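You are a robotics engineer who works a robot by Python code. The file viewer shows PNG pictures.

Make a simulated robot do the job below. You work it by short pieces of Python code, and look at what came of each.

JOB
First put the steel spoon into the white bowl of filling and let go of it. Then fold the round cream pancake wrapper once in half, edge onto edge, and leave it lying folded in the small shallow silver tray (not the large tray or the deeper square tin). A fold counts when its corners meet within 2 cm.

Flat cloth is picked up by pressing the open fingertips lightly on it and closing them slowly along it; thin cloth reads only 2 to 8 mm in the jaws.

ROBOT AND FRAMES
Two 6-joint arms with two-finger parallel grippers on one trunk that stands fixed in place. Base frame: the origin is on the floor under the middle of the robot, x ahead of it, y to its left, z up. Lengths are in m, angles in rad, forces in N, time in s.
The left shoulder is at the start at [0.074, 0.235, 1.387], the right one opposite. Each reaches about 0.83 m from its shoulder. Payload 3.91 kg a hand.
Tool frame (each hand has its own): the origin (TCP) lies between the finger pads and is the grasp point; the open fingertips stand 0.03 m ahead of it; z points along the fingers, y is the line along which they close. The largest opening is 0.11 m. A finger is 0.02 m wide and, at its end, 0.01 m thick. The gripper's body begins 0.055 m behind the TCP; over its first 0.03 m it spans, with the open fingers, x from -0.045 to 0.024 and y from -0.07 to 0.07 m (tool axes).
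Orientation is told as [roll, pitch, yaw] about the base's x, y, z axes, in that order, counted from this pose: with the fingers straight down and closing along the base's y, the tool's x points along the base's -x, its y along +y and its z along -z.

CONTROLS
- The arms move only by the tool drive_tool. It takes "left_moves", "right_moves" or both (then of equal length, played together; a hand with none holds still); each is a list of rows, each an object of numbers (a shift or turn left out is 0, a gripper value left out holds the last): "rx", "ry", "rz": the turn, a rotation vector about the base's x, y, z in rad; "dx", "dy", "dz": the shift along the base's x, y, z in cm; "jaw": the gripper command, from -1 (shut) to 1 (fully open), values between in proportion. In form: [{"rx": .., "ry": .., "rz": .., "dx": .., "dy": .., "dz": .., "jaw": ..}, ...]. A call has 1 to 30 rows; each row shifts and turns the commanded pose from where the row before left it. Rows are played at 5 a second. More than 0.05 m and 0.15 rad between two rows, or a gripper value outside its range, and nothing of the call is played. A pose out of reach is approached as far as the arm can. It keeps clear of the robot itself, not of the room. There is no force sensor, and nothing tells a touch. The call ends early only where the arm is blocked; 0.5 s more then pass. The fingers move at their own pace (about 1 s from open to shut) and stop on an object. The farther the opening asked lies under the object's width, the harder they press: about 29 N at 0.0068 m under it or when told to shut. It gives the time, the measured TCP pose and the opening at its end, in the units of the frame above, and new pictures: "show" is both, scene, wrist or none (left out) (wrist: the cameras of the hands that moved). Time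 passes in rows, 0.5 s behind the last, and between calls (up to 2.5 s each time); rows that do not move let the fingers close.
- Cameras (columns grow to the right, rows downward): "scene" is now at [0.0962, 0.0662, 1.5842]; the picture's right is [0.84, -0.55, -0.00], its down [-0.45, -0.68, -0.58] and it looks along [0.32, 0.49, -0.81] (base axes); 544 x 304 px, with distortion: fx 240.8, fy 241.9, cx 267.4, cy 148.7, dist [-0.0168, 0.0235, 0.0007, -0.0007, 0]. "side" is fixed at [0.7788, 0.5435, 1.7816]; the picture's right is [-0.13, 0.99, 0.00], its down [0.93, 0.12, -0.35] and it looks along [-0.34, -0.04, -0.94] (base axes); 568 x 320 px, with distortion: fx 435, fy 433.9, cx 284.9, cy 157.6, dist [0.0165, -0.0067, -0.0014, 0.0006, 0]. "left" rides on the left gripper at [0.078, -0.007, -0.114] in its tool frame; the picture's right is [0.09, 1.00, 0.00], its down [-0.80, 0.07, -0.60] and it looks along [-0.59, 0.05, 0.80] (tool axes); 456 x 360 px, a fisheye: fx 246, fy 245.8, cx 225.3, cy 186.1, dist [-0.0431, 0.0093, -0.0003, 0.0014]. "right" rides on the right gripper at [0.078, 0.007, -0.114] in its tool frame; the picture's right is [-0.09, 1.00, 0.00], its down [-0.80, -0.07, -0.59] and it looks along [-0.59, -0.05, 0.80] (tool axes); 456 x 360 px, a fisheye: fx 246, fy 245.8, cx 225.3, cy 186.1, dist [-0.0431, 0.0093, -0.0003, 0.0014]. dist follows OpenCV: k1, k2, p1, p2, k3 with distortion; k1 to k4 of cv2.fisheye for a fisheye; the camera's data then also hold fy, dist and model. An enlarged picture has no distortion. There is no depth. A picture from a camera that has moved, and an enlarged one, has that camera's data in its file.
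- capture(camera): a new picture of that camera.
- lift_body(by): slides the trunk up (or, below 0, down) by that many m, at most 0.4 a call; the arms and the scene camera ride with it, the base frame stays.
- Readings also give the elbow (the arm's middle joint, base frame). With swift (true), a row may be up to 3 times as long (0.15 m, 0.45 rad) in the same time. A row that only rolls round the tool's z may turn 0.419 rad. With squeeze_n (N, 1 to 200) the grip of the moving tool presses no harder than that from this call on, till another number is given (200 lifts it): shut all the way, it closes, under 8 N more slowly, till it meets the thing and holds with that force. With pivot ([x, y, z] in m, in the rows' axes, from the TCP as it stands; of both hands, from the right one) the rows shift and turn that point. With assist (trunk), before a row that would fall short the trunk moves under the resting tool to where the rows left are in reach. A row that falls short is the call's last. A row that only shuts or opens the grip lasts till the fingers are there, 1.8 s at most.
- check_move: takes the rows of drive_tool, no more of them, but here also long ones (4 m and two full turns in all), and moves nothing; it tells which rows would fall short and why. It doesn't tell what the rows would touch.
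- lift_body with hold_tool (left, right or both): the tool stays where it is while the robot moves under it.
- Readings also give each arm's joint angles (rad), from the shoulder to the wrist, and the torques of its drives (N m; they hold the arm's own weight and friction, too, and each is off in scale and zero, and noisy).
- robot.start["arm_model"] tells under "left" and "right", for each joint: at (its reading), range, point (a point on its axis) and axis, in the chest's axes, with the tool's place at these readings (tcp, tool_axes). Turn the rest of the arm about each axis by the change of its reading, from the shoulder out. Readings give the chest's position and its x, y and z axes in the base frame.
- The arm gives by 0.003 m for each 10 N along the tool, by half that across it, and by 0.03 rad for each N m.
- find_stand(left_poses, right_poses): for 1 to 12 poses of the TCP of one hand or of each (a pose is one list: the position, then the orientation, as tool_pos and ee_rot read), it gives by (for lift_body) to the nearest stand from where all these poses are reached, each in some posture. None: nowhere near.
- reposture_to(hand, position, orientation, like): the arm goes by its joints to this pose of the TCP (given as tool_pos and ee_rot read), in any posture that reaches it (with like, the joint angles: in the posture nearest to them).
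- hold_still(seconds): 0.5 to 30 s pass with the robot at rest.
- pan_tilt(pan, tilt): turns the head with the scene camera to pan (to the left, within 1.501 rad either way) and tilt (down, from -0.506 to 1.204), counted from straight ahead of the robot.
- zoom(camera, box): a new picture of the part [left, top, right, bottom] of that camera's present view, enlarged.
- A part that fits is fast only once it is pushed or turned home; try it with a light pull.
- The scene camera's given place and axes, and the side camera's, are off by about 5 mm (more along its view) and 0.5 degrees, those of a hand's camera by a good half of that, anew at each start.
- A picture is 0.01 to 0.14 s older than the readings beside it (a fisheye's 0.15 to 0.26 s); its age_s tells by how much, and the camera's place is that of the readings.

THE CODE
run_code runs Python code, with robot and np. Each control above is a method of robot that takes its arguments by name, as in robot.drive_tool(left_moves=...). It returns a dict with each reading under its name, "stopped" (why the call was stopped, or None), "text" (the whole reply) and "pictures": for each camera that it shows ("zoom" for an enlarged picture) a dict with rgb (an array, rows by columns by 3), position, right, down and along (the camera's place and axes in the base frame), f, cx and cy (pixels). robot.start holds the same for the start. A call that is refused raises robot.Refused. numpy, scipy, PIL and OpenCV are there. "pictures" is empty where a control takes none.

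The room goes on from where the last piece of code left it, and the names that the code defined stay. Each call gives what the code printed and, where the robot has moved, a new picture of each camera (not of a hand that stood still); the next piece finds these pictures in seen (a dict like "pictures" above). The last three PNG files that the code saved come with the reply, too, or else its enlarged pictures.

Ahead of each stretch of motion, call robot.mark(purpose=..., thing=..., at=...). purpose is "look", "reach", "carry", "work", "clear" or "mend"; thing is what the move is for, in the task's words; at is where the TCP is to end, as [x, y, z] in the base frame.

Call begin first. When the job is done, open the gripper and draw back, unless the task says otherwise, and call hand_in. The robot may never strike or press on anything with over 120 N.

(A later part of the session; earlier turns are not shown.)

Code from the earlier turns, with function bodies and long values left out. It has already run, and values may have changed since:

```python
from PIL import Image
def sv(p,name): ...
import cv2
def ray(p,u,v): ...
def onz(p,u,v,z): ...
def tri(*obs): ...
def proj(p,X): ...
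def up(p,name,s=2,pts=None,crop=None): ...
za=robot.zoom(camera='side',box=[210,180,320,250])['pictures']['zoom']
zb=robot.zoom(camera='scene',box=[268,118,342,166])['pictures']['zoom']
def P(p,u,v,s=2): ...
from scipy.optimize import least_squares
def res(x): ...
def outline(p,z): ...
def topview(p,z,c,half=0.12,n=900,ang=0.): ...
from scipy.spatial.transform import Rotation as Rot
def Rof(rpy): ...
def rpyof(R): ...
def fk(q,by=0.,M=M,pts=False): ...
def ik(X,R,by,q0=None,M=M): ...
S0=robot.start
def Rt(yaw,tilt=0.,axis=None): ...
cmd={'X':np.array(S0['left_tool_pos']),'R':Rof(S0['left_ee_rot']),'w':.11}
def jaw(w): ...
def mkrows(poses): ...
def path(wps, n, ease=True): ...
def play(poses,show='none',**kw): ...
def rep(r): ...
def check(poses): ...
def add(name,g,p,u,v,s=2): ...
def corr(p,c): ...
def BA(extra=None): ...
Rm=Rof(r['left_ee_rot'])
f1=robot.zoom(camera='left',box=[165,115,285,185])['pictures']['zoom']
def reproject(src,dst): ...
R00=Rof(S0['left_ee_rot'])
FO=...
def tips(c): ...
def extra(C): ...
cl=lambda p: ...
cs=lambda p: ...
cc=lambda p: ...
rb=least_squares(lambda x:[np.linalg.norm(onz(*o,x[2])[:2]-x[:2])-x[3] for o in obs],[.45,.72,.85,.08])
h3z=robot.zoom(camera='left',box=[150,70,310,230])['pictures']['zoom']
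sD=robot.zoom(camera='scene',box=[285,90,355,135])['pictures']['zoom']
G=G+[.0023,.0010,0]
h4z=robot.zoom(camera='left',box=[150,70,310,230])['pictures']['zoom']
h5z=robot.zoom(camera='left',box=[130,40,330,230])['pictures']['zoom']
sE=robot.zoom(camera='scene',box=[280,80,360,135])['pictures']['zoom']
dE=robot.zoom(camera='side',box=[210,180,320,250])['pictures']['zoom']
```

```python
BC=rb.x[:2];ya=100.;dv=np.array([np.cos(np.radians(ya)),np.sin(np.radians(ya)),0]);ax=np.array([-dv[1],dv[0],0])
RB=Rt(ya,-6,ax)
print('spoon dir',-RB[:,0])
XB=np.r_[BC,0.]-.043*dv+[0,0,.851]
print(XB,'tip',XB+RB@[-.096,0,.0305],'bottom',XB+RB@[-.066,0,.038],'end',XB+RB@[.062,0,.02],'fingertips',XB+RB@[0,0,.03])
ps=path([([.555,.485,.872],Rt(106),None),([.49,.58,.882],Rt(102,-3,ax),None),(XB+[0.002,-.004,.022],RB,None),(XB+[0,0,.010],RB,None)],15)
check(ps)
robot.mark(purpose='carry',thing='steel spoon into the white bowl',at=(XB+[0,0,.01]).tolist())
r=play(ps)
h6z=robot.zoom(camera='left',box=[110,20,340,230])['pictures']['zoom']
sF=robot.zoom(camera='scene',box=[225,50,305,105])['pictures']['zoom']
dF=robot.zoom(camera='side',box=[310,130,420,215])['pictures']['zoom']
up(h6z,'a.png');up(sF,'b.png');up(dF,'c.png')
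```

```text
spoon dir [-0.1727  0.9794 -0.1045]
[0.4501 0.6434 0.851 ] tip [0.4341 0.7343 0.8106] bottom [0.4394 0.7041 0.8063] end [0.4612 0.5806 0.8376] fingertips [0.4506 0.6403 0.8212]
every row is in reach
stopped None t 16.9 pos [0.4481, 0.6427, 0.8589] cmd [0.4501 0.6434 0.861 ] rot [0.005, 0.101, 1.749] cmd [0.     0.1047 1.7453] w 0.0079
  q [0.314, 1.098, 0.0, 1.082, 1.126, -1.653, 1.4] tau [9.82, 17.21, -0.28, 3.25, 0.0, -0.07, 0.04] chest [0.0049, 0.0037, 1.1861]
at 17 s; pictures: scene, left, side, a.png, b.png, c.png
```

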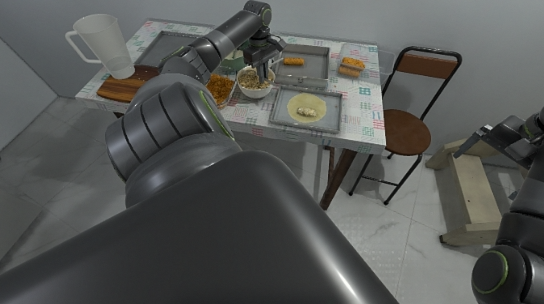

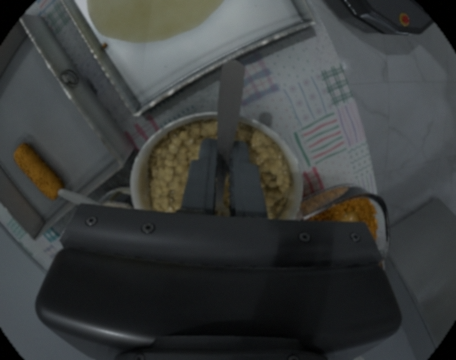

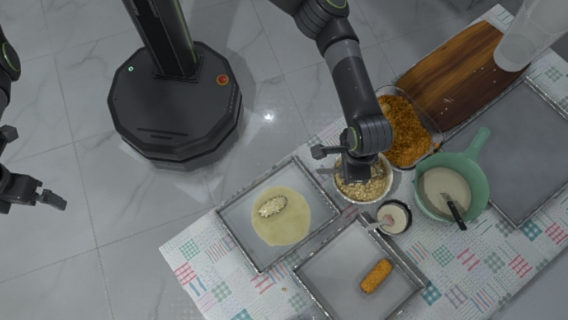

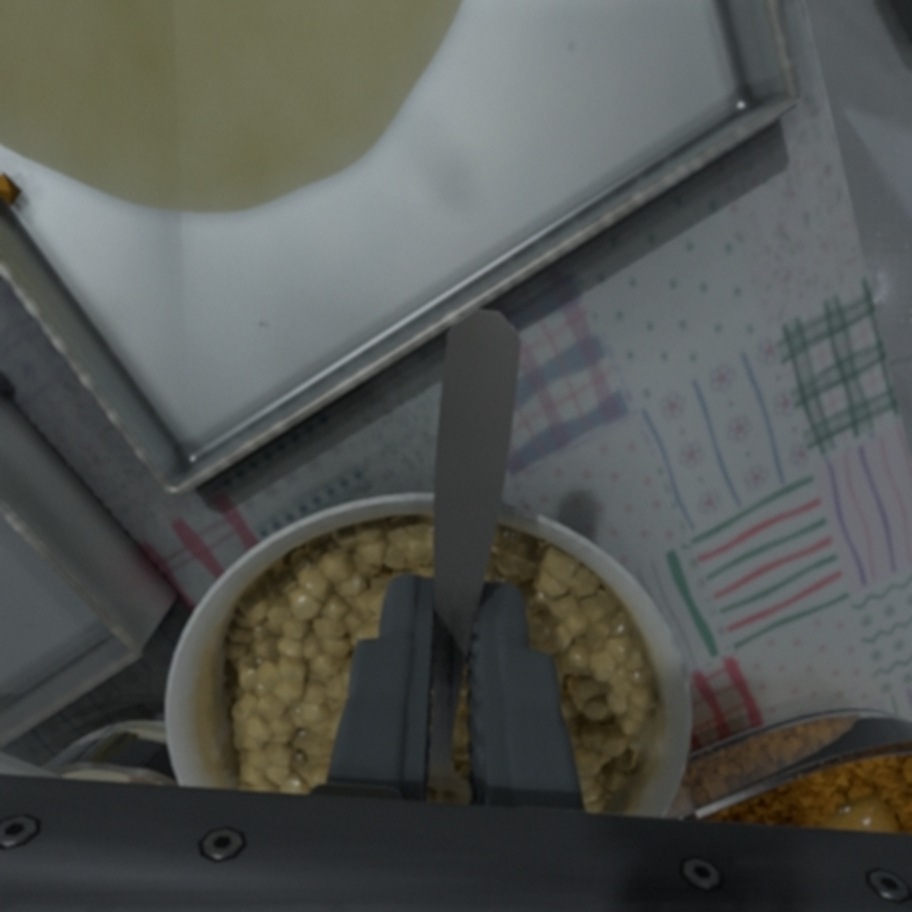

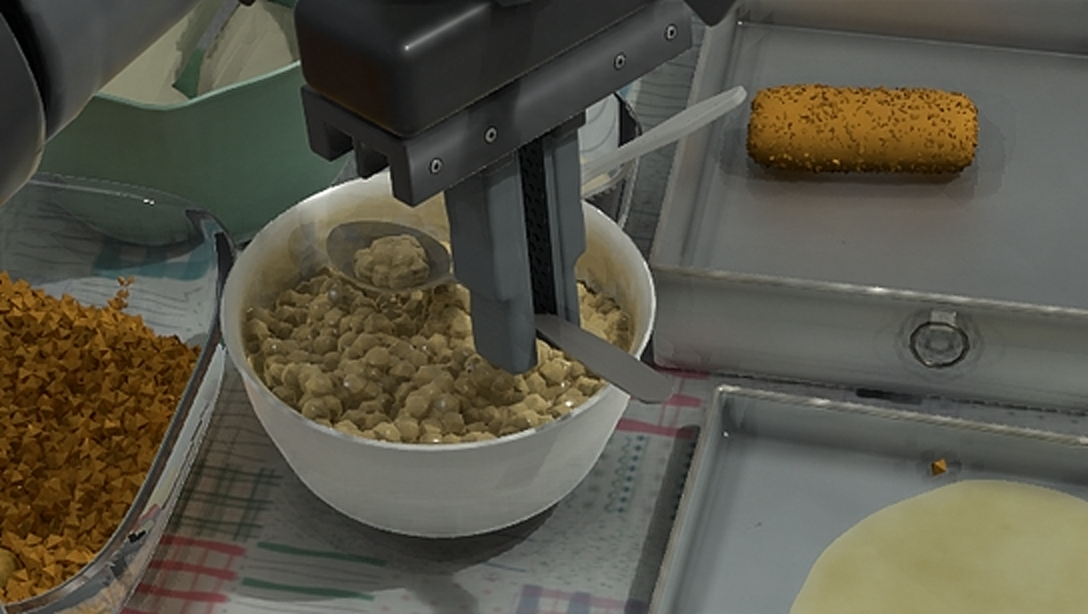

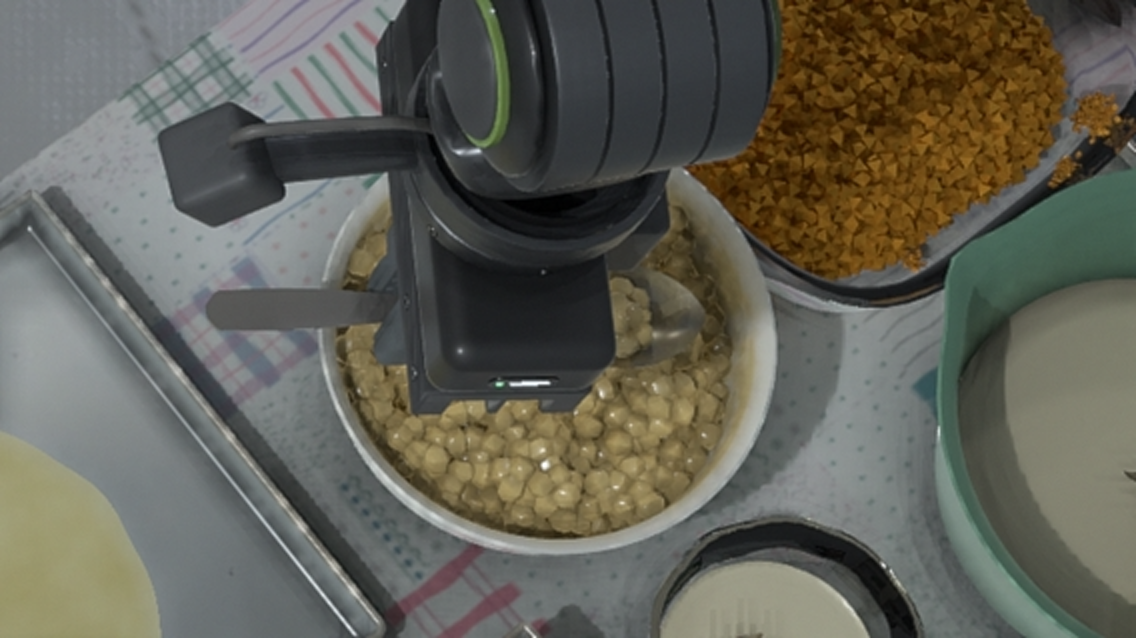

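```python
XB2=XB+[.001,0.001,-.003]
robot.mark(purpose='carry',thing='steel spoon into the white bowl',at=XB2.tolist())
r=play(path([(XB2,RB,None)],4))
h7z=robot.zoom(camera='left',box=[110,20,340,230])['pictures']['zoom']
sG=robot.zoom(camera='scene',box=[225,50,305,105])['pictures']['zoom']
wS=robot.zoom(camera='side',box=[236,180,326,252])['pictures']['zoom']
wC=robot.zoom(camera='scene',box=[270,84,346,134])['pictures']['zoom']
up(h7z,'a.png');up(sG,'b.png');up(wC,'c.png')
```

```text
stopped None t 18.2 pos [0.4504, 0.6438, 0.8463] cmd [0.4511 0.6444 0.848 ] rot [0.004, 0.101, 1.749] cmd [-0.      0.1047  1.7453] w 0.0079
  q [0.323, 1.072, 0.0, 1.047, 1.098, -1.635, 1.377] tau [10.65, 16.79, -0.27, 3.33, 0.03, 0.06, 0.01] chest [0.005, 0.0037, 1.1861]
at 19 s; pictures: scene, left, side, a.png, b.png, c.png
```

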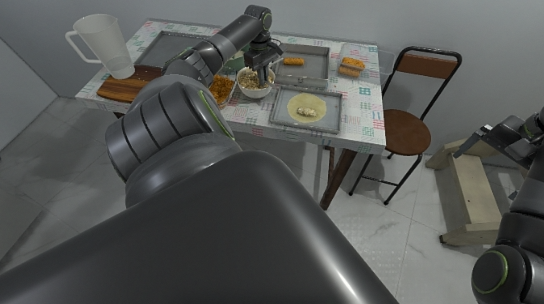

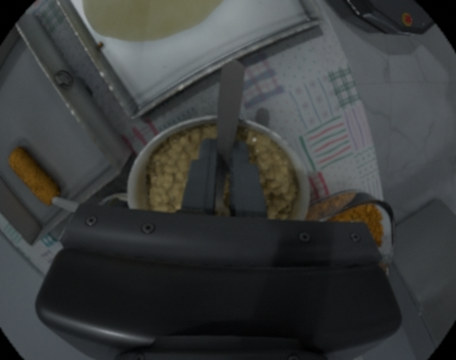

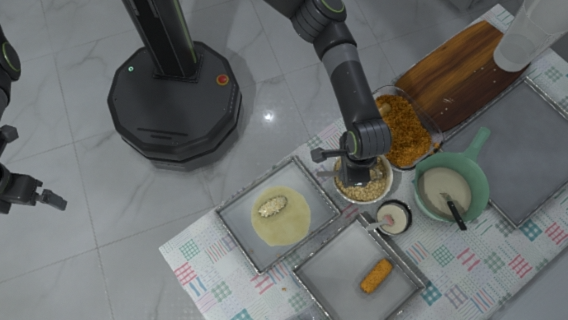

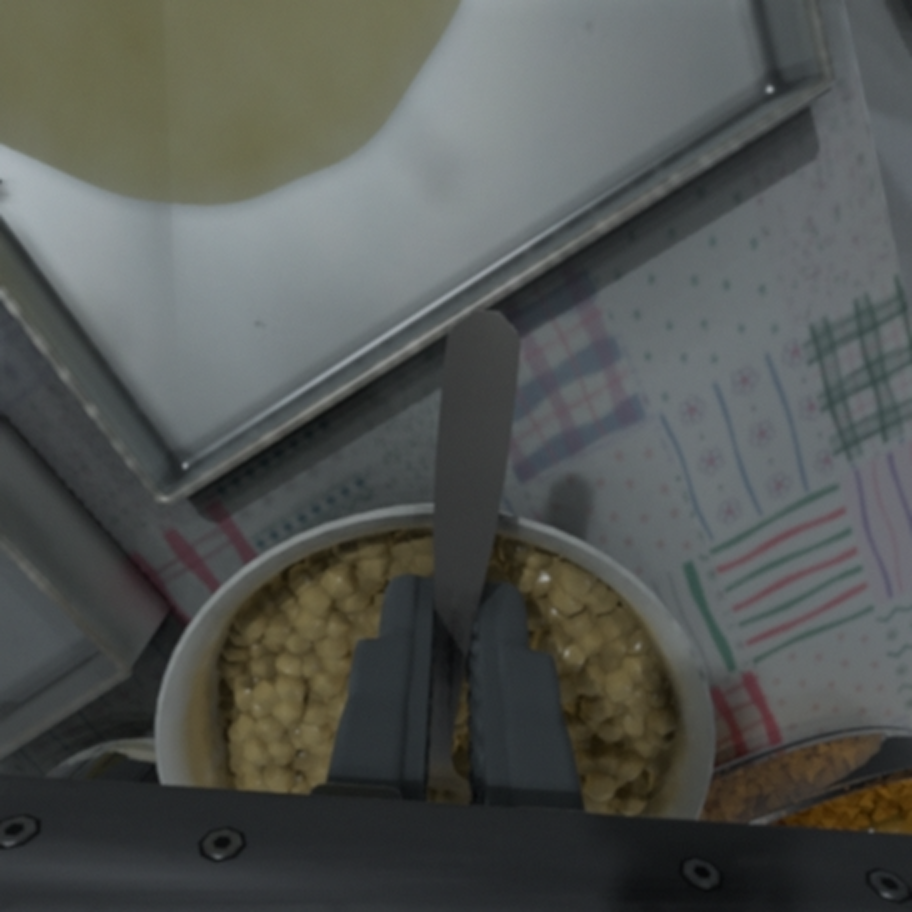

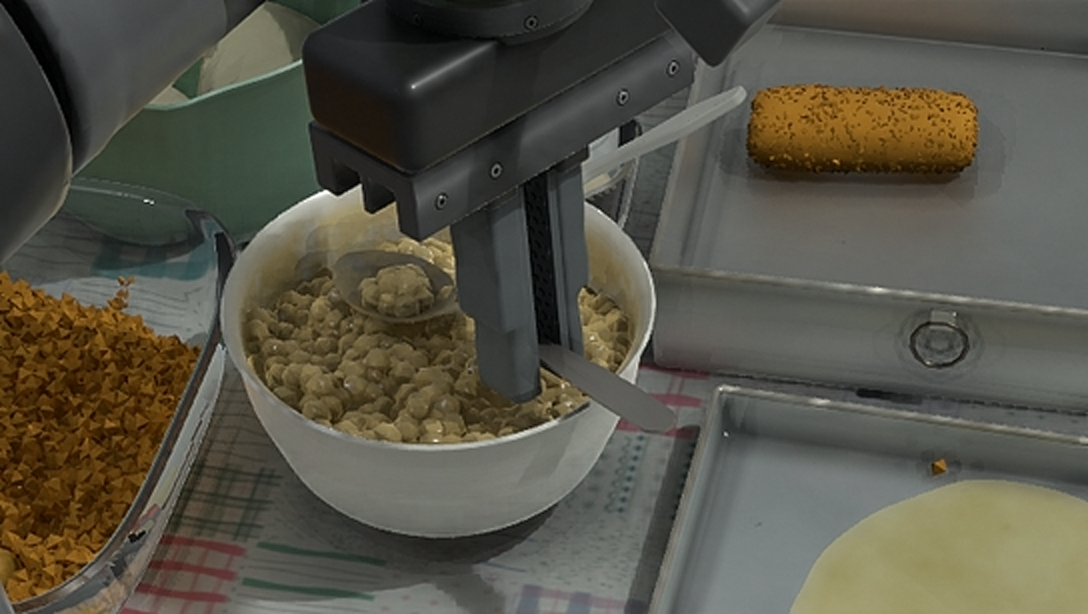

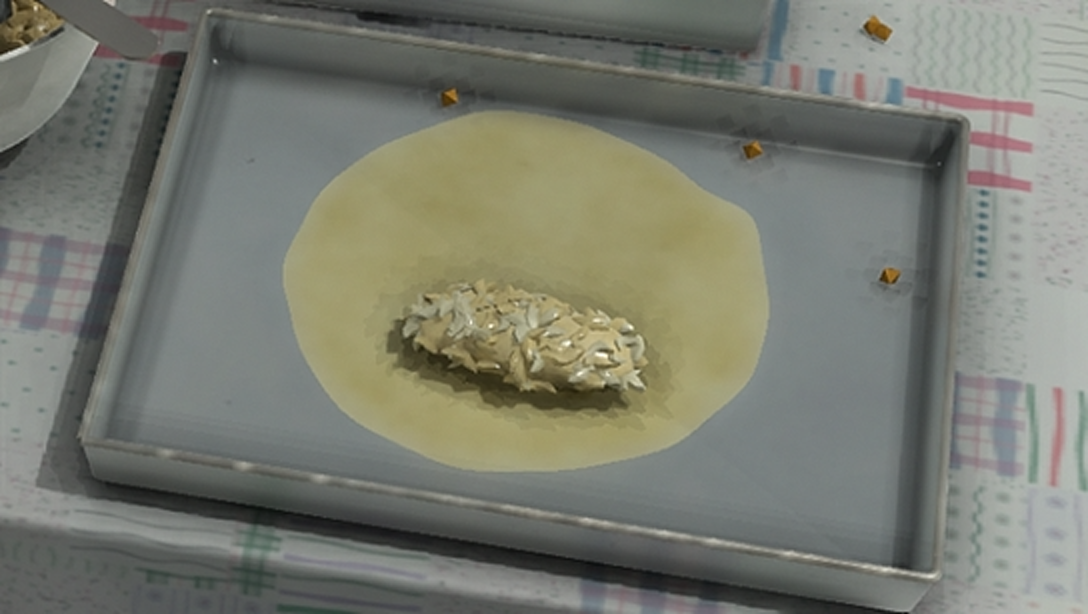

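```python
for k,q in {'crumb1':(449,97),'crumb2':(753,149),'crumb3':(889,275),'crumb4':(877,27),'cornerNR':(938,577),'cornerFR':(968,118),'cornerFL':(207,11),'cornerNL':(82,439)}.items(): add(k,'scene',wC,*q)
for k,q in {'crumb1':(6,189),'cornerFL':(173,491),'cornerNL':(795,102)}.items(): add(k,'left',h6z,*q)
for k,q in {'cornerFL':(164,500),'cornerNL':(830,89)}.items(): add(k,'left',h7z,*q)
add('crumb3','left',h5z,179,461);add('crumb2','left',h5z,113,667);add('cornerNR','left',h5z,745,174)
add('speck','left',h6z,263,323);add('speck','left',h7z,259,323);add('speck','side',za,1067,238);add('speck','scene',wC,250,159);add('speck','scene',zb,248,160)
add('crumb3','left',h4z,5,491)
# finger constraint in the nominal mount frame
B0=R00.T@np.array([S0['pictures']['left'][k] for k in('right','down','along')]).T
B1=Rm.T@np.array([f1[k] for k in('right','down','along')]).T
Bm=Rot.from_matrix([B0,B1]).mean().as_matrix();print(Bm.T)
def mount(p):
    q=dict(p);q['position']=np.array([.078,-.007,-.114]);q['right'],q['down'],q['along']=Bm.T;return q
def tips(c):
    out=[]
    for p,R,X,q,y in FO:
        o,d=ray(*P(corr(mount(p),c),*q));out.append(o+d*(.03-o[2])/d[2]-[0,y,0])
    return np.array(out)
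print(tips(np.zeros(6)))
C,PT=BA(extra);print(tips(C['left']))
```

```text
[[ 0.0892  0.996   0.0002]
 [-0.7999  0.0718 -0.5959]
 [-0.5935  0.053   0.8031]]
[[ 0.0088 -0.0018  0.03  ]
 [ 0.0086 -0.0006  0.03  ]
 [ 0.0093 -0.0021  0.03  ]
 [ 0.009  -0.0009  0.03  ]
 [ 0.0086 -0.0007  0.03  ]]
side [ 0.0012 -0.0002  0.0018  0.0025  0.0045 -0.0027]
scene [-0.0039  0.0091 -0.0063 -0.0053 -0.0042  0.0032]
left [ 0.0008 -0.0009 -0.0005 -0.0032  0.004  -0.0005]
right [ 0.0044 -0.0002  0.0019  0.0013 -0.0003 -0.0035]
crumb1 [0.5792 0.5871 0.755 ] [0.0007 0.001  0.0014]
crumb2 [0.6426 0.517  0.7545] [0.0006 0.0011 0.0014]
crumb3 [0.6406 0.4534 0.7541] [0.0006 0.0011 0.0014]
cornerNR [0.5612 0.3535 0.7675] [0.0007 0.0011 0.0016]
cornerFR [0.691  0.4806 0.7695] [0.0009 0.0013 0.0017]
cornerFL [0.5293 0.6486 0.7683] [0.0008 0.0012 0.0017]
handle end [0.6084 0.3702 0.7707] [0.0007 0.0011 0.0018]
spoon tip [0.5561 0.5198 0.7599] [0.0007 0.0011 0.0016]
wrapcorner [0.6232 0.4963 0.7524] [0.0008 0.0013 0.002 ]
fill R [0.5466 0.4555 0.7596] [0.0007 0.0011 0.0016]
cornerNL [0.3974 0.5212 0.7678] [0.0007 0.001  0.0014]
crumb4 [0.7153 0.5397 0.7513] [0.0008 0.0012 0.0016]
speck [0.5126 0.6002 0.7532] [0.0008 0.0011 0.0018]
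rms 0.5662768796424005 3.1503011752799237
[[ 0.0094 -0.0005  0.03  ]
 [ 0.0093  0.0008  0.03  ]
 [ 0.0098 -0.0008  0.03  ]
 [ 0.0097  0.0005  0.03  ]
 [ 0.0093  0.0007  0.03  ]]
at 19 s; pictures: none, as the robot has not moved
```

```python
ZF=.7522
a=PT['cornerFL']-PT['cornerFR'];b=PT['cornerNL']-PT['cornerNR']
ang=np.arctan2(a[1]+b[1],a[0]+b[0])-np.pi/2;print(np.degrees(ang))
F=np.array([np.cos(ang),np.sin(ang),0]);Lf=np.array([-F[1],F[0],0])
def contour(p,z):
    im=cv2.GaussianBlur(p['rgb'],(3,3),0).astype(float)
    m=((im[...,0]+im[...,1])/2-im[...,2]>14).astype(np.uint8)
    m=cv2.morphologyEx(m,cv2.MORPH_OPEN,np.ones((3,3)))
    c=max(cv2.findContours(m,cv2.RETR_EXTERNAL,cv2.CHAIN_APPROX_NONE)[0],key=cv2.contourArea)[:,0]
    return np.array([onz(p,u,v,z) for u,v in c])
import matplotlib;matplotlib.use('Agg');import matplotlib.pyplot as plt
fig,ax_=plt.subplots(figsize=(12,4))
for p in (cs(wS),cc(wC)):
    o=contour(p,.7535)
    rr=least_squares(lambda x:np.linalg.norm(o[:,:2]-x[:2],axis=1)-x[2],[.57,.5,.07]);print(rr.x)
    if p['position'][2]>1.7: WC=np.r_[rr.x[:2],0];OUT0=o
    d=o-np.r_[rr.x[:2],0];ax_.plot(np.degrees(np.arctan2(d@Lf,d@F)),np.hypot(d[:,0],d[:,1]),'.',ms=2)
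ax_.grid();ax_.set_xticks(range(-180,181,15));fig.savefig('b.png')
uv=lambda X:np.array([(X-WC)@F,(X-WC)@Lf,X[2]])
W=lambda u,v,z:WC+u*F+v*Lf+[0,0,z]
for k in PT: print(k,uv(PT[k]))
def grid(p,z,name,half=.1,n=900,c=None):
    c=WC if c is None else c
    im=topview(p,z,c,half=half,n=n,ang=ang).copy()
    for t in np.arange(-half,half+1e-6,.02):
        k=int(round(n/2+t/half*n/2));cv2.line(im,(k,0),(k,12),(255,0,0),1);cv2.line(im,(0,k),(12,k),(255,0,0),1)
        for s in np.arange(-half,half+1e-6,.02): cv2.circle(im,(k,int(round(n/2+s/half*n/2))),1,(255,0,0),-1)
    for X in OUT0[::8]:
        u,v,_=uv(X);cv2.circle(im,(int(n/2-v/half*n/2),int(n/2-u/half*n/2)),1,(0,0,255),-1)
    Image.fromarray(im).save(name)
grid(cs(wS),.7535,'a.png');grid(cc(wC),.7535,'c.png')
```

```text
44.11140299303925
Traceback (most recent call last):
  File "code22", line 12, in <module>
    import matplotlib;matplotlib.use('Agg');import matplotlib.pyplot as plt
    ^^^^^^^^^^^^^^^^^
ModuleNotFoundError: No module named 'matplotlib'
at 19 s; pictures: none, as the robot has not moved
```

```python
pl=np.full((400,1080,3),255,np.uint8)
for t in range(-180,181,15): cv2.line(pl,((t+180)*3,0),((t+180)*3,399),(200,200,200) if t%45 else (120,120,120),1)
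for p,col in ((cs(wS),(255,0,0)),(cc(wC),(0,0,255))):
    o=contour(p,.7535)
    rr=least_squares(lambda x:np.linalg.norm(o[:,:2]-x[:2],axis=1)-x[2],[.57,.5,.07]);print(rr.x)
    if p['position'][2]>1.7: WC=np.r_[rr.x[:2],0];OUT0=o
    d=o-np.r_[rr.x[:2],0]
    for t,q in zip(np.degrees(np.arctan2(d@Lf,d@F)),np.hypot(d[:,0],d[:,1])): cv2.circle(pl,(int((t+180)*3),int(200-(q-.072)*30000)),1,col,-1)
Image.fromarray(pl).save('b.png')
uv=lambda X:np.array([(X-WC)@F,(X-WC)@Lf,X[2]])
W=lambda u,v,z:WC+u*F+v*Lf+[0,0,z]
for k in PT: print(k,uv(PT[k]))
def grid(p,z,name,half=.1,n=900,c=None):
    c=WC if c is None else c
    im=topview(p,z,c,half=half,n=n,ang=ang).copy()
    for t in np.arange(-half,half+1e-6,.02):
        k=int(round(n/2+t/half*n/2));cv2.line(im,(k,0),(k,12),(255,0,0),1);cv2.line(im,(0,k),(12,k),(255,0,0),1)
        for s in np.arange(-half,half+1e-6,.02): cv2.circle(im,(k,int(round(n/2+s/half*n/2))),1,(255,0,0),-1)
    for X in OUT0[::8]:
        u,v,_=uv(X);cv2.circle(im,(int(n/2-v/half*n/2),int(n/2-u/half*n/2)),1,(0,0,255),-1)
    Image.fromarray(im).save(name)
grid(cs(wS),.7535,'a.png');grid(cc(wC),.7535,'c.png')
```

```text
[0.5477 0.5099 0.0723]
[0.5479 0.51   0.0727]
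crumb1 [0.0763 0.0335 0.755 ]
crumb2 [ 0.073  -0.061   0.7545]
crumb3 [ 0.0274 -0.1053  0.7541]
cornerNR [-0.0992 -0.1217  0.7675]
cornerFR [ 0.0824 -0.1208  0.7695]
cornerFL [0.0833 0.1123 0.7683]
handle end [-0.0536 -0.1426  0.7707]
spoon tip [0.013  0.0012 0.7599]
wrapcorner [ 0.0448 -0.0624  0.7524]
fill R [-0.0386 -0.0384  0.7596]
cornerNL [-0.1001  0.1127  0.7678]
crumb4 [ 0.1411 -0.0953  0.7513]
speck [0.0377 0.0892 0.7532]
at 19 s; pictures: b.png, a.png, c.png
```

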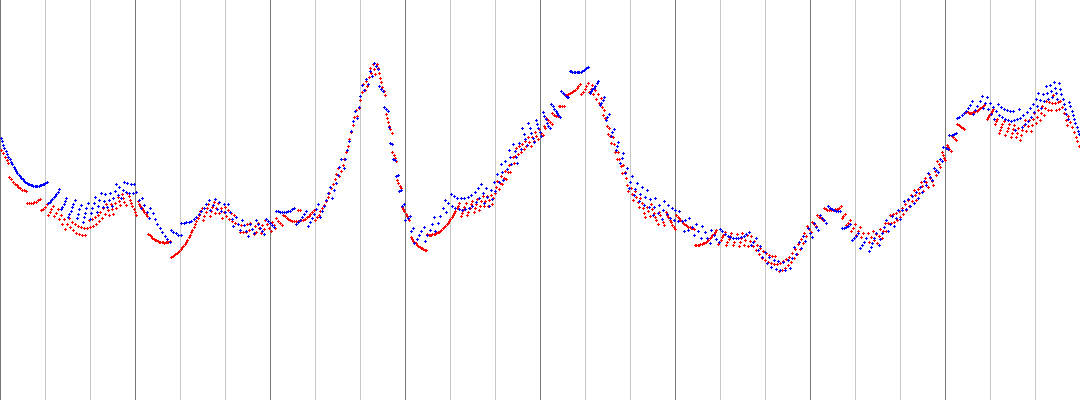

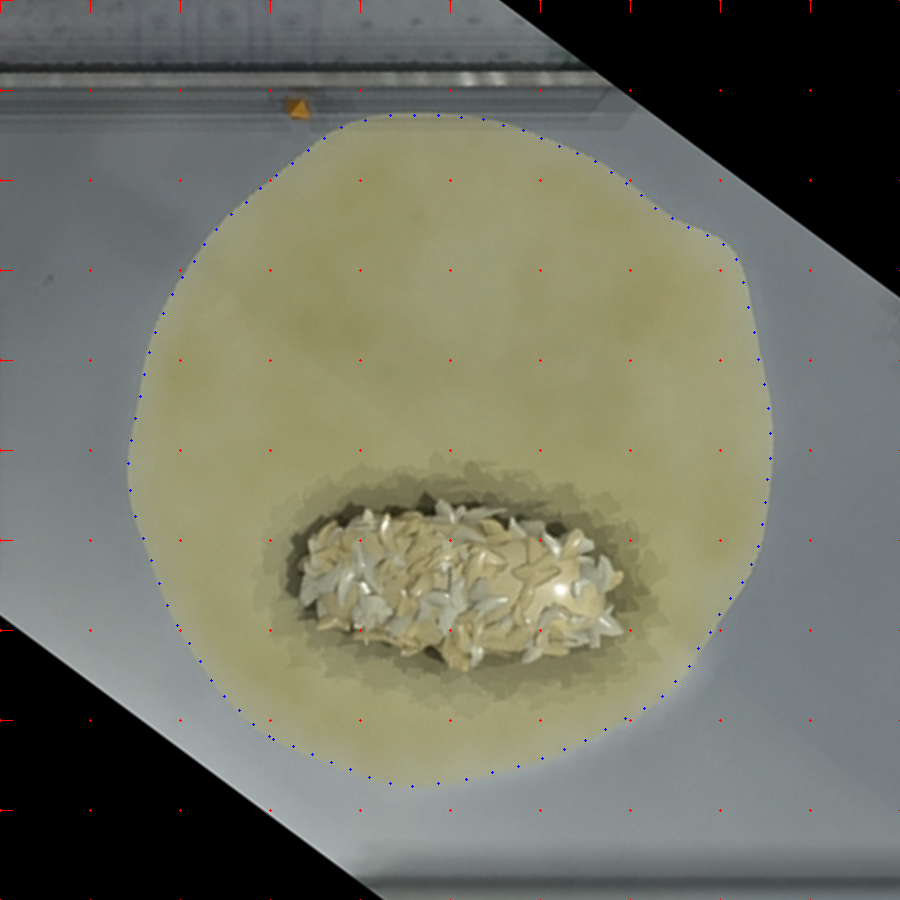

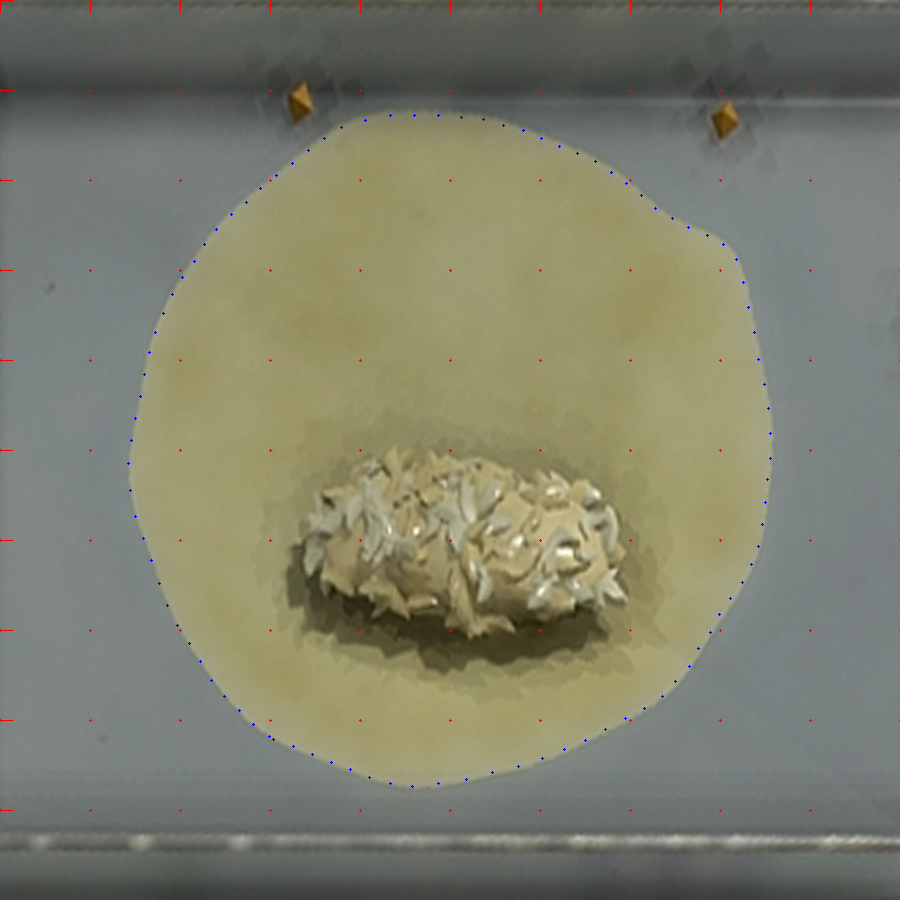

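```python
YW=np.degrees(ang)
def tipPose(u,v,z,tilt=0.,yaw=None):
    R=Rt(YW if yaw is None else yaw,tilt);return W(u,v,z)-R@[0,0,.03],R
for a in [(.065,0,.79,0),(.065,0,.751,0),(.02,0,.805,25),(-.02,0,.805,45),(-.058,0,.777,65),(-.09,0,.80,65)]:
    X,R=tipPose(*a);q,e=ik(X,R,-.2,[.6,.6,0,1,.5,-1.6,.5]);print(a,X,q,round(e,4),fk(q,-.2,pts=True)[2][3])
robot.mark(purpose='clear',thing='steel spoon',at=(XB2+[0,0,.035]).tolist())
ps=[(XB2,RB,.014),(XB2,RB,.02),(XB2,RB,.026),(XB2,RB,.026)]+path([(XB2+[0,0,.035],RB,None)],4)
r=play(ps)
sH=robot.zoom(camera='scene',box=[225,50,305,105])['pictures']['zoom']
up(sH,'b.png')
```

```text
(0.065, 0, 0.79, 0) [0.5943 0.5552 0.82  ] [ 0.7944  0.7106  0.      0.6108  0.5508 -1.5591  0.381 ] 0.0 [0.3301 0.4356 1.0304]
(0.065, 0, 0.751, 0) [0.5943 0.5552 0.781 ] [ 0.8394  0.6737  0.      0.4081  0.5214 -1.4082  0.3177] 0.0 [0.3438 0.4224 1.0351]
(0.02, 0, 0.805, 25) [0.5529 0.515  0.8322] [ 0.344   0.699   0.      1.4809  0.3884 -1.5225  0.7631] 0.0 [0.2111 0.454  0.9434]
(-0.02, 0, 0.805, 45) [0.5181 0.4813 0.8262] [ 0.1159  0.5531  0.      1.7856 -0.032  -1.3618  0.8883] 0.0 [0.1406 0.418  0.8926]
(-0.058, 0, 0.777, 65) [0.4865 0.4506 0.7897] [-0.0742  0.2962  0.      1.7842 -0.6219 -0.9748  1.0563] 0.0 [0.0728 0.3375 0.8507]
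(-0.09, 0, 0.8, 65) [0.4635 0.4284 0.8127] [-0.1279  0.2438  0.      1.9322 -0.6306 -1.0431  0.9779] 0.0 [0.0531 0.3196 0.8467]
stopped None t 20.8 pos [0.4503, 0.643, 0.8821] cmd [0.4511 0.6444 0.883 ] rot [0.002, 0.108, 1.748] cmd [0.     0.1047 1.7453] w 0.0257
  q [0.325, 1.134, 0.0, 1.105, 1.162, -1.684, 1.417] tau [9.6, 17.2, -0.28, 2.88, 0.15, -0.08, 0.01] chest [0.0048, 0.0035, 1.1861]
at 21 s; pictures: scene, left, side, b.png
```

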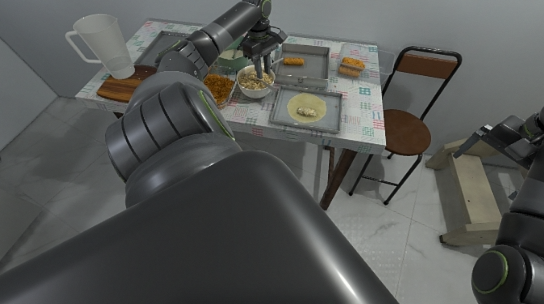

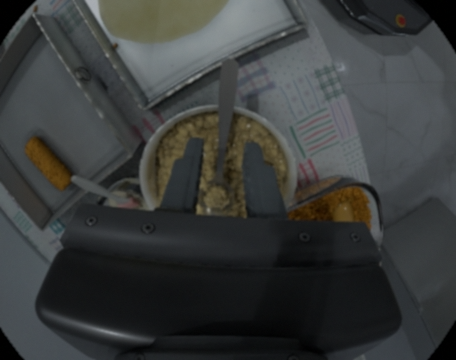

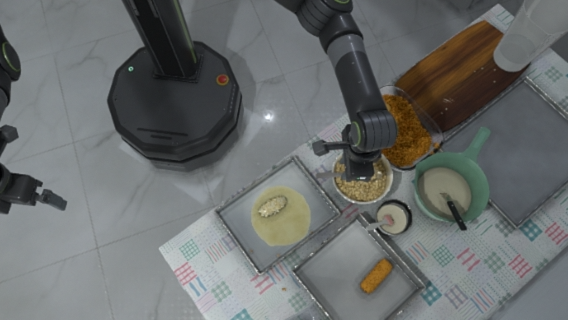

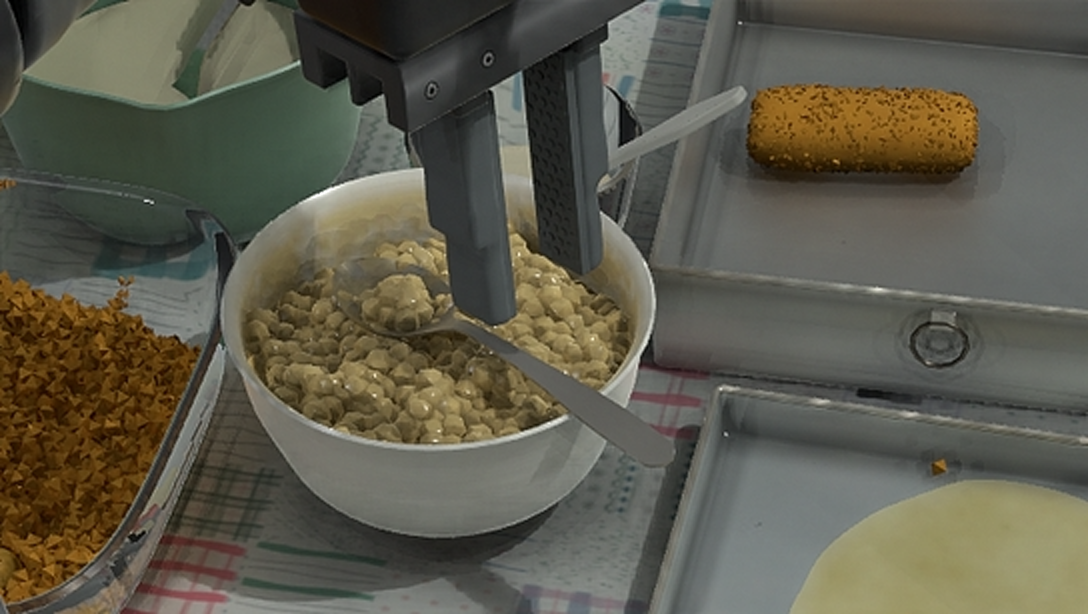

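```python
Xh,Rh=tipPose(.064,0,.778)
ps=path([(np.array([.53,.595,.882]),Rt(72,-2,ax),.03),(tipPose(.062,.005,.825)[0],Rt(YW+3),.034),(Xh,Rh,.034)],13)
check(ps)
robot.mark(purpose='reach',thing='pancake wrapper, far edge',at=Xh.tolist())
r=play(ps)
k1=robot.zoom(camera='left',box=[130,30,330,230])['pictures']['zoom']
sI=robot.zoom(camera='scene',box=[270,80,346,134])['pictures']['zoom']
dI=robot.zoom(camera='side',box=[236,180,346,262])['pictures']['zoom']
up(k1,'a.png');up(sI,'b.png');up(dI,'c.png')
```

```text
every row is in reach
stopped None t 25.2 pos [0.5923, 0.5554, 0.8064] cmd [0.5936 0.5545 0.808 ] rot [-0.002, 0.0, 0.772] cmd [0.     0.     0.7699] w 0.0341
  q [0.752, 0.71, 0.0, 0.66, 0.567, -1.557, 0.4] tau [17.6, 11.05, -0.28, 4.84, -0.11, 0.08, -0.03] chest [0.0068, 0.0019, 1.1858]
at 26 s; pictures: scene, left, side, a.png, b.png, c.png
```

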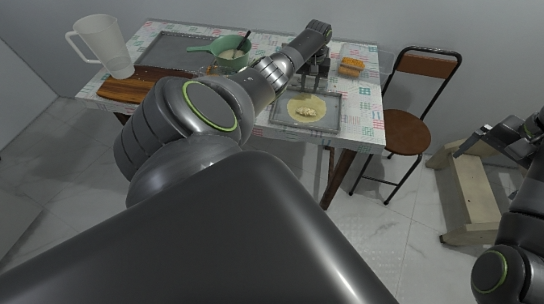

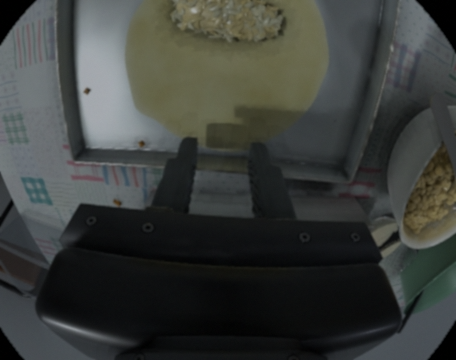

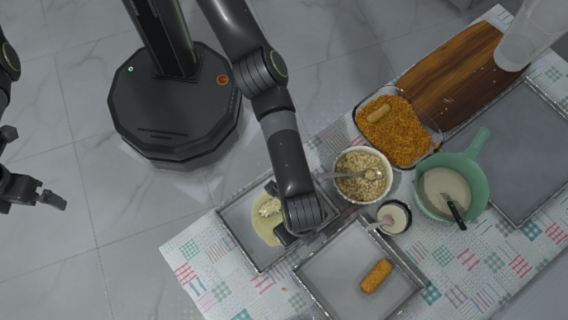

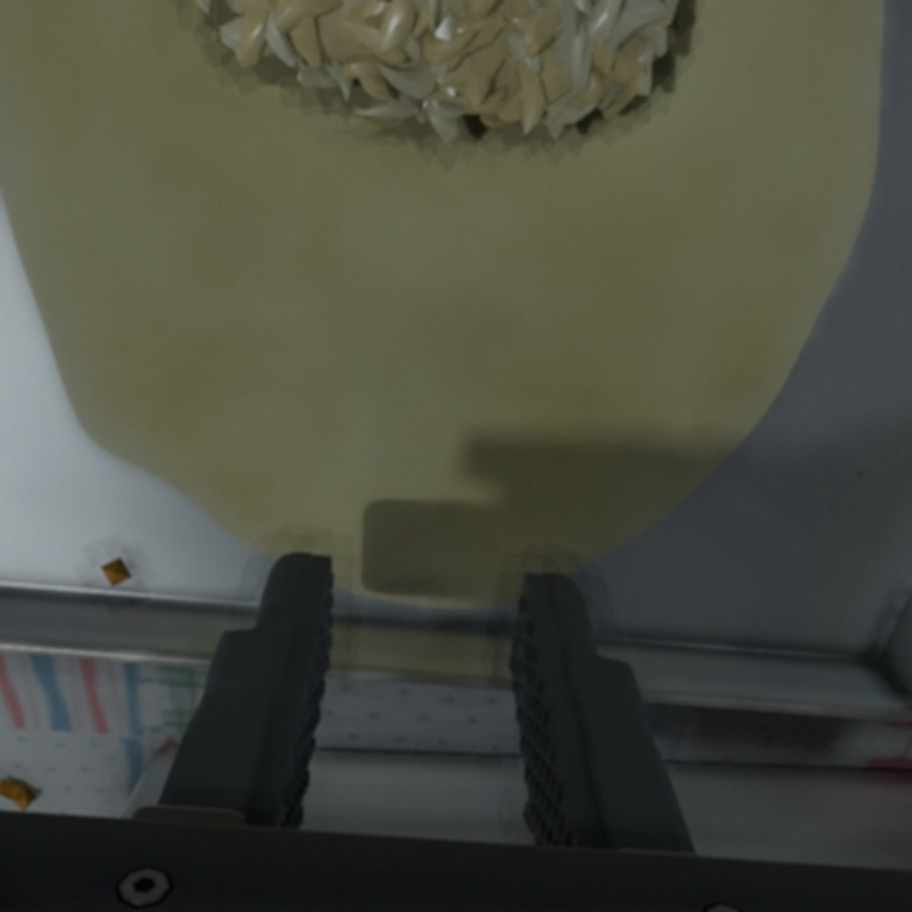

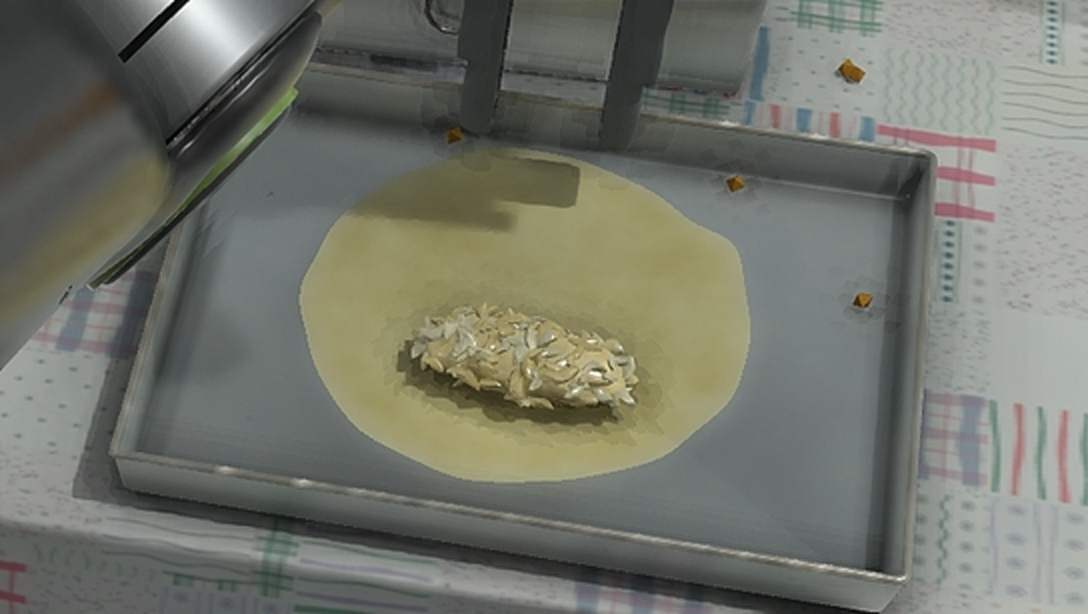

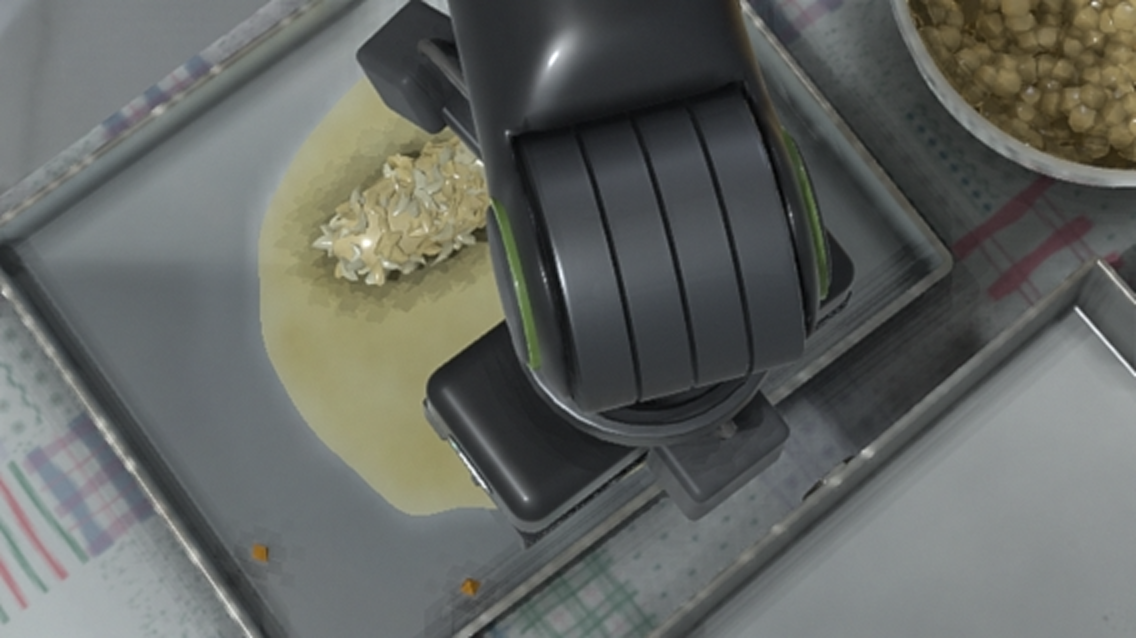

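```python
add('crumb2','left',k1,116,571);add('speck','left',k1,862,473);add('crumb4','left',k1,17,793)
C,PT=BA(extra)
for k in ('crumb1','crumb2','cornerFR','cornerFL'): print(k,uv(PT[k]))
p=cl(k1)
for nm,q,z in [('edge',(430,605),.7535),('wall foot',(430,622),.7525),('rim',(430,680),.769),('tipL',(330,557),.777),('tipR',(526,574),.777),('tipR far',(512,665),.777),('edgeL',(250,545),.7535),('edgeR',(620,548),.7535)]:
    print(nm,uv(onz(*P(p,*q),z)))
print('tipL tri',uv(tri(P(p,300,553),P(cc(sI),617,148))[0]),'tipR tri',uv(tri(P(p,552,574),P(cc(sI),474,135))[0]))
print('tcp',uv(np.array(r['left_tool_pos'])),uv(cmd['X']),uv(k1['position']-cmd['R']@[.078,-.007,-.114]))
```

```text
side [ 0.0008 -0.0001  0.0024  0.0024  0.0042 -0.0011]
scene [-0.0045  0.0088 -0.0065 -0.0061 -0.0029  0.0036]
left [ 0.0008 -0.0013 -0.0007 -0.0027  0.0038 -0.    ]
right [ 0.0041 -0.0002  0.0019  0.0013 -0.001  -0.0034]
crumb1 [0.5794 0.5862 0.7548] [0.0006 0.0008 0.0014]
crumb2 [0.6427 0.5159 0.7546] [0.0006 0.0008 0.0014]
crumb3 [0.6407 0.4525 0.7542] [0.0005 0.0008 0.0014]
cornerNR [0.5612 0.3527 0.7675] [0.0007 0.0009 0.0016]
cornerFR [0.691  0.4795 0.7695] [0.0008 0.001  0.0017]
cornerFL [0.5296 0.6479 0.7679] [0.0007 0.0011 0.0017]
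handle end [0.6084 0.3694 0.7707] [0.0007 0.0009 0.0017]
spoon tip [0.5563 0.519  0.7598] [0.0007 0.001  0.0016]
wrapcorner [0.6234 0.4954 0.7524] [0.0008 0.0011 0.002 ]
fill R [0.5467 0.4547 0.7595] [0.0006 0.0009 0.0016]
cornerNL [0.3975 0.5206 0.7675] [0.0006 0.0008 0.0014]
crumb4 [0.7153 0.5385 0.7514] [0.0007 0.0009 0.0015]
speck [0.513  0.5995 0.7526] [0.0006 0.0009 0.0017]
rms 0.5660683839108058 3.143628338910298
crumb1 [0.0758 0.0327 0.7548]
crumb2 [ 0.0724 -0.0618  0.7546]
cornerFR [ 0.0818 -0.1216  0.7695]
cornerFL [0.083  0.1116 0.7679]
edge [0.074  0.004  0.7535]
wall foot [0.0788 0.0044 0.7525]
rim [0.0833 0.0049 0.769 ]
tipL [ 0.0533 -0.016   0.777 ]
tipR [0.0534 0.0198 0.777 ]
tipR far [0.0731 0.0201 0.777 ]
edgeL [ 0.0634 -0.0346  0.7535]
edgeR [0.0571 0.0423 0.7535]
tipL tri [ 0.0517 -0.021   0.7796] tipR tri [0.0543 0.0251 0.7743]
tcp [0.0637 0.0016 0.8064] [ 0.064 -0.     0.808] [0.0629 0.0022 0.8082]
at 26 s; pictures: none, as the robot has not moved
```

```python
Xp,Rp=tipPose(.066,-.001,.7515)
ps=[(tipPose(.0645,0,.772)[0],Rp,None),(tipPose(.0655,-.001,.764)[0],Rp,None),(tipPose(.066,-.001,.758)[0],Rp,None),(tipPose(.066,-.001,.755)[0],Rp,None),(tipPose(.066,-.001,.753)[0],Rp,None),(Xp,Rp,None)]
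robot.mark(purpose='reach',thing='pancake wrapper, far edge',at=Xp.tolist())
r=play(ps)
k2=robot.zoom(camera='left',box=[165,90,285,200])['pictures']['zoom']
sJ=robot.zoom(camera='scene',box=[288,82,334,112])['pictures']['zoom']
up(k2,'a.png');up(sJ,'b.png')
print('tcp',uv(np.array(r['left_tool_pos'])),uv(cmd['X']),uv(k2['position']-cmd['R']@[.078,-.007,-.114]))
```

```text
stopped None t 27.1 pos [0.5961, 0.5548, 0.7848] cmd [0.5957 0.5552 0.7815] rot [-0.001, -0.002, 0.772] cmd [0.     0.     0.7699] w 0.0342
  q [0.805, 0.682, 0.0, 0.494, 0.534, -1.45, 0.347] tau [13.88, 7.45, -0.28, 2.89, 0.08, 0.35, -0.04] chest [0.0044, 0.0016, 1.187]
tcp [ 0.066  -0.0015  0.7848] [ 0.066  -0.001   0.7815] [ 0.066  -0.0001  0.7858]
at 27 s; pictures: scene, left, side, a.png, b.png
```

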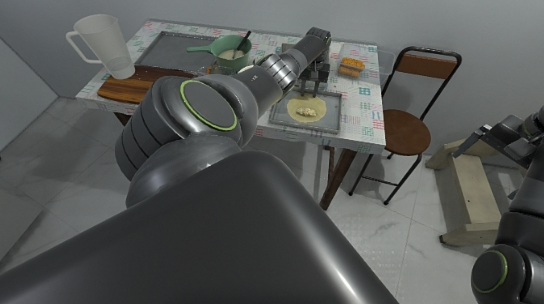

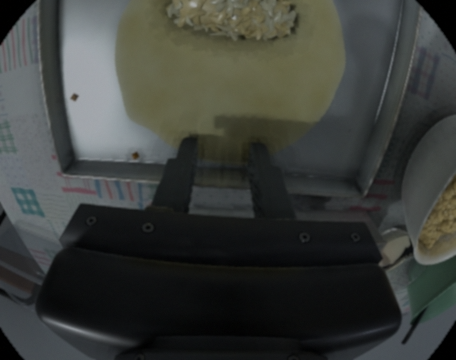

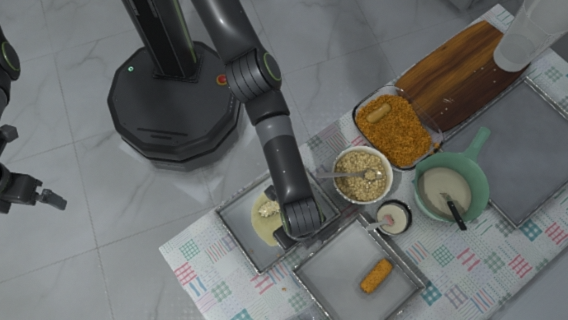

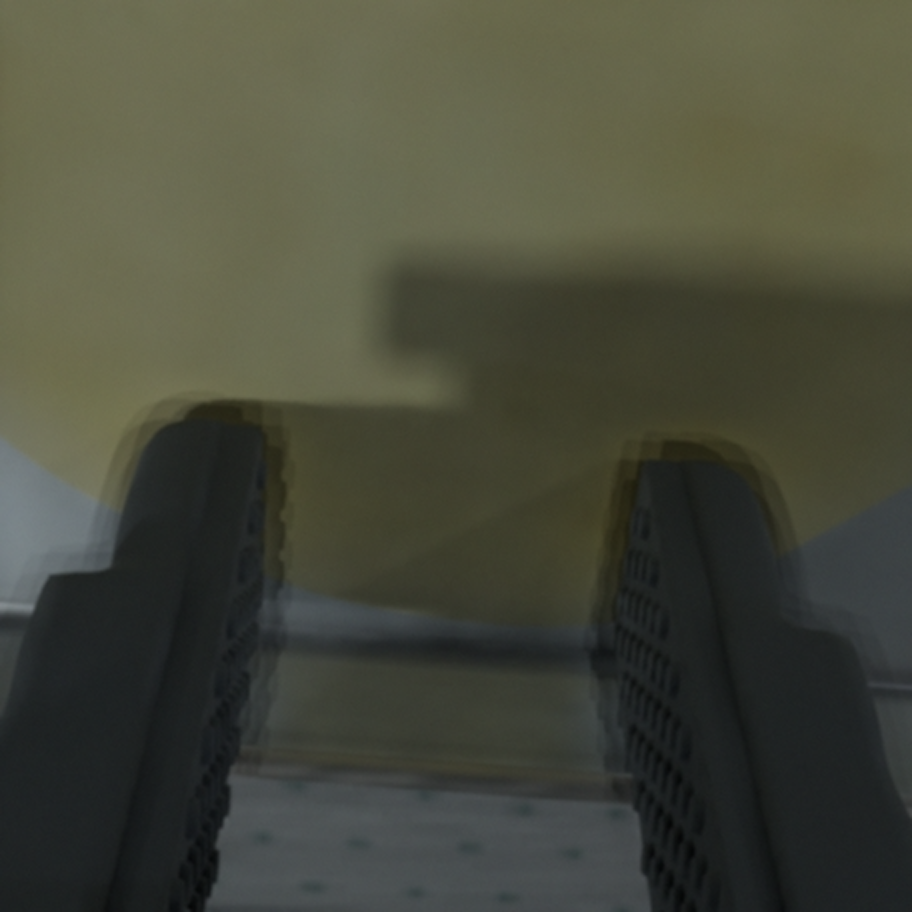

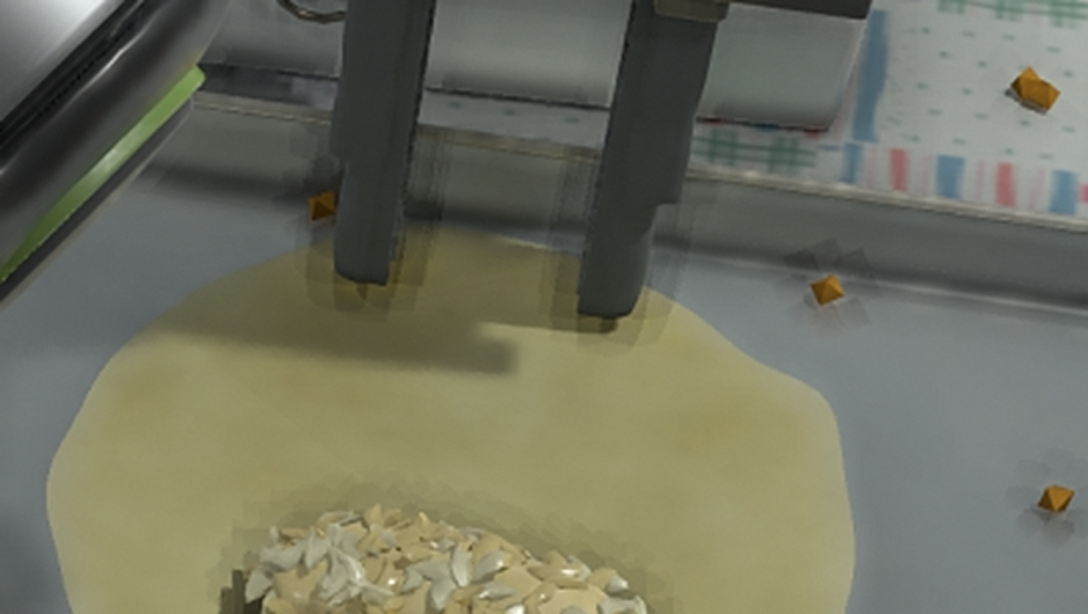

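```python
robot.mark(purpose='reach',thing='pancake wrapper, pinch the far edge',at=Xp.tolist())
ps=[(Xp+[0,0,.0003*min(i,3)],Rp,w) for i,w in enumerate([.030,.026,.022,.018,.014,.010,.006,0.,0.])]
r=play(ps)
k3=robot.zoom(camera='left',box=[150,70,300,210])['pictures']['zoom']
sK=robot.zoom(camera='scene',box=[284,84,334,126])['pictures']['zoom']
up(k3,'a.png');up(sK,'b.png')
print('tcp',uv(np.array(r['left_tool_pos'])),uv(cmd['X']))
```

```text
stopped None t 31.0 pos [0.5965, 0.5548, 0.7848] cmd [0.5957 0.5552 0.7824] rot [-0.002, -0.007, 0.77] cmd [0.     0.     0.7699] w 0.0021
  q [0.792, 0.682, 0.0, 0.524, 0.539, -1.457, 0.354] tau [13.29, 8.58, -0.28, 3.36, 0.04, -0.06, 0.01] chest [0.0046, 0.0014, 1.1857]
tcp [ 0.0663 -0.0018  0.7848] [ 0.066  -0.001   0.7824]
at 31 s; pictures: scene, left, side, a.png, b.png
```

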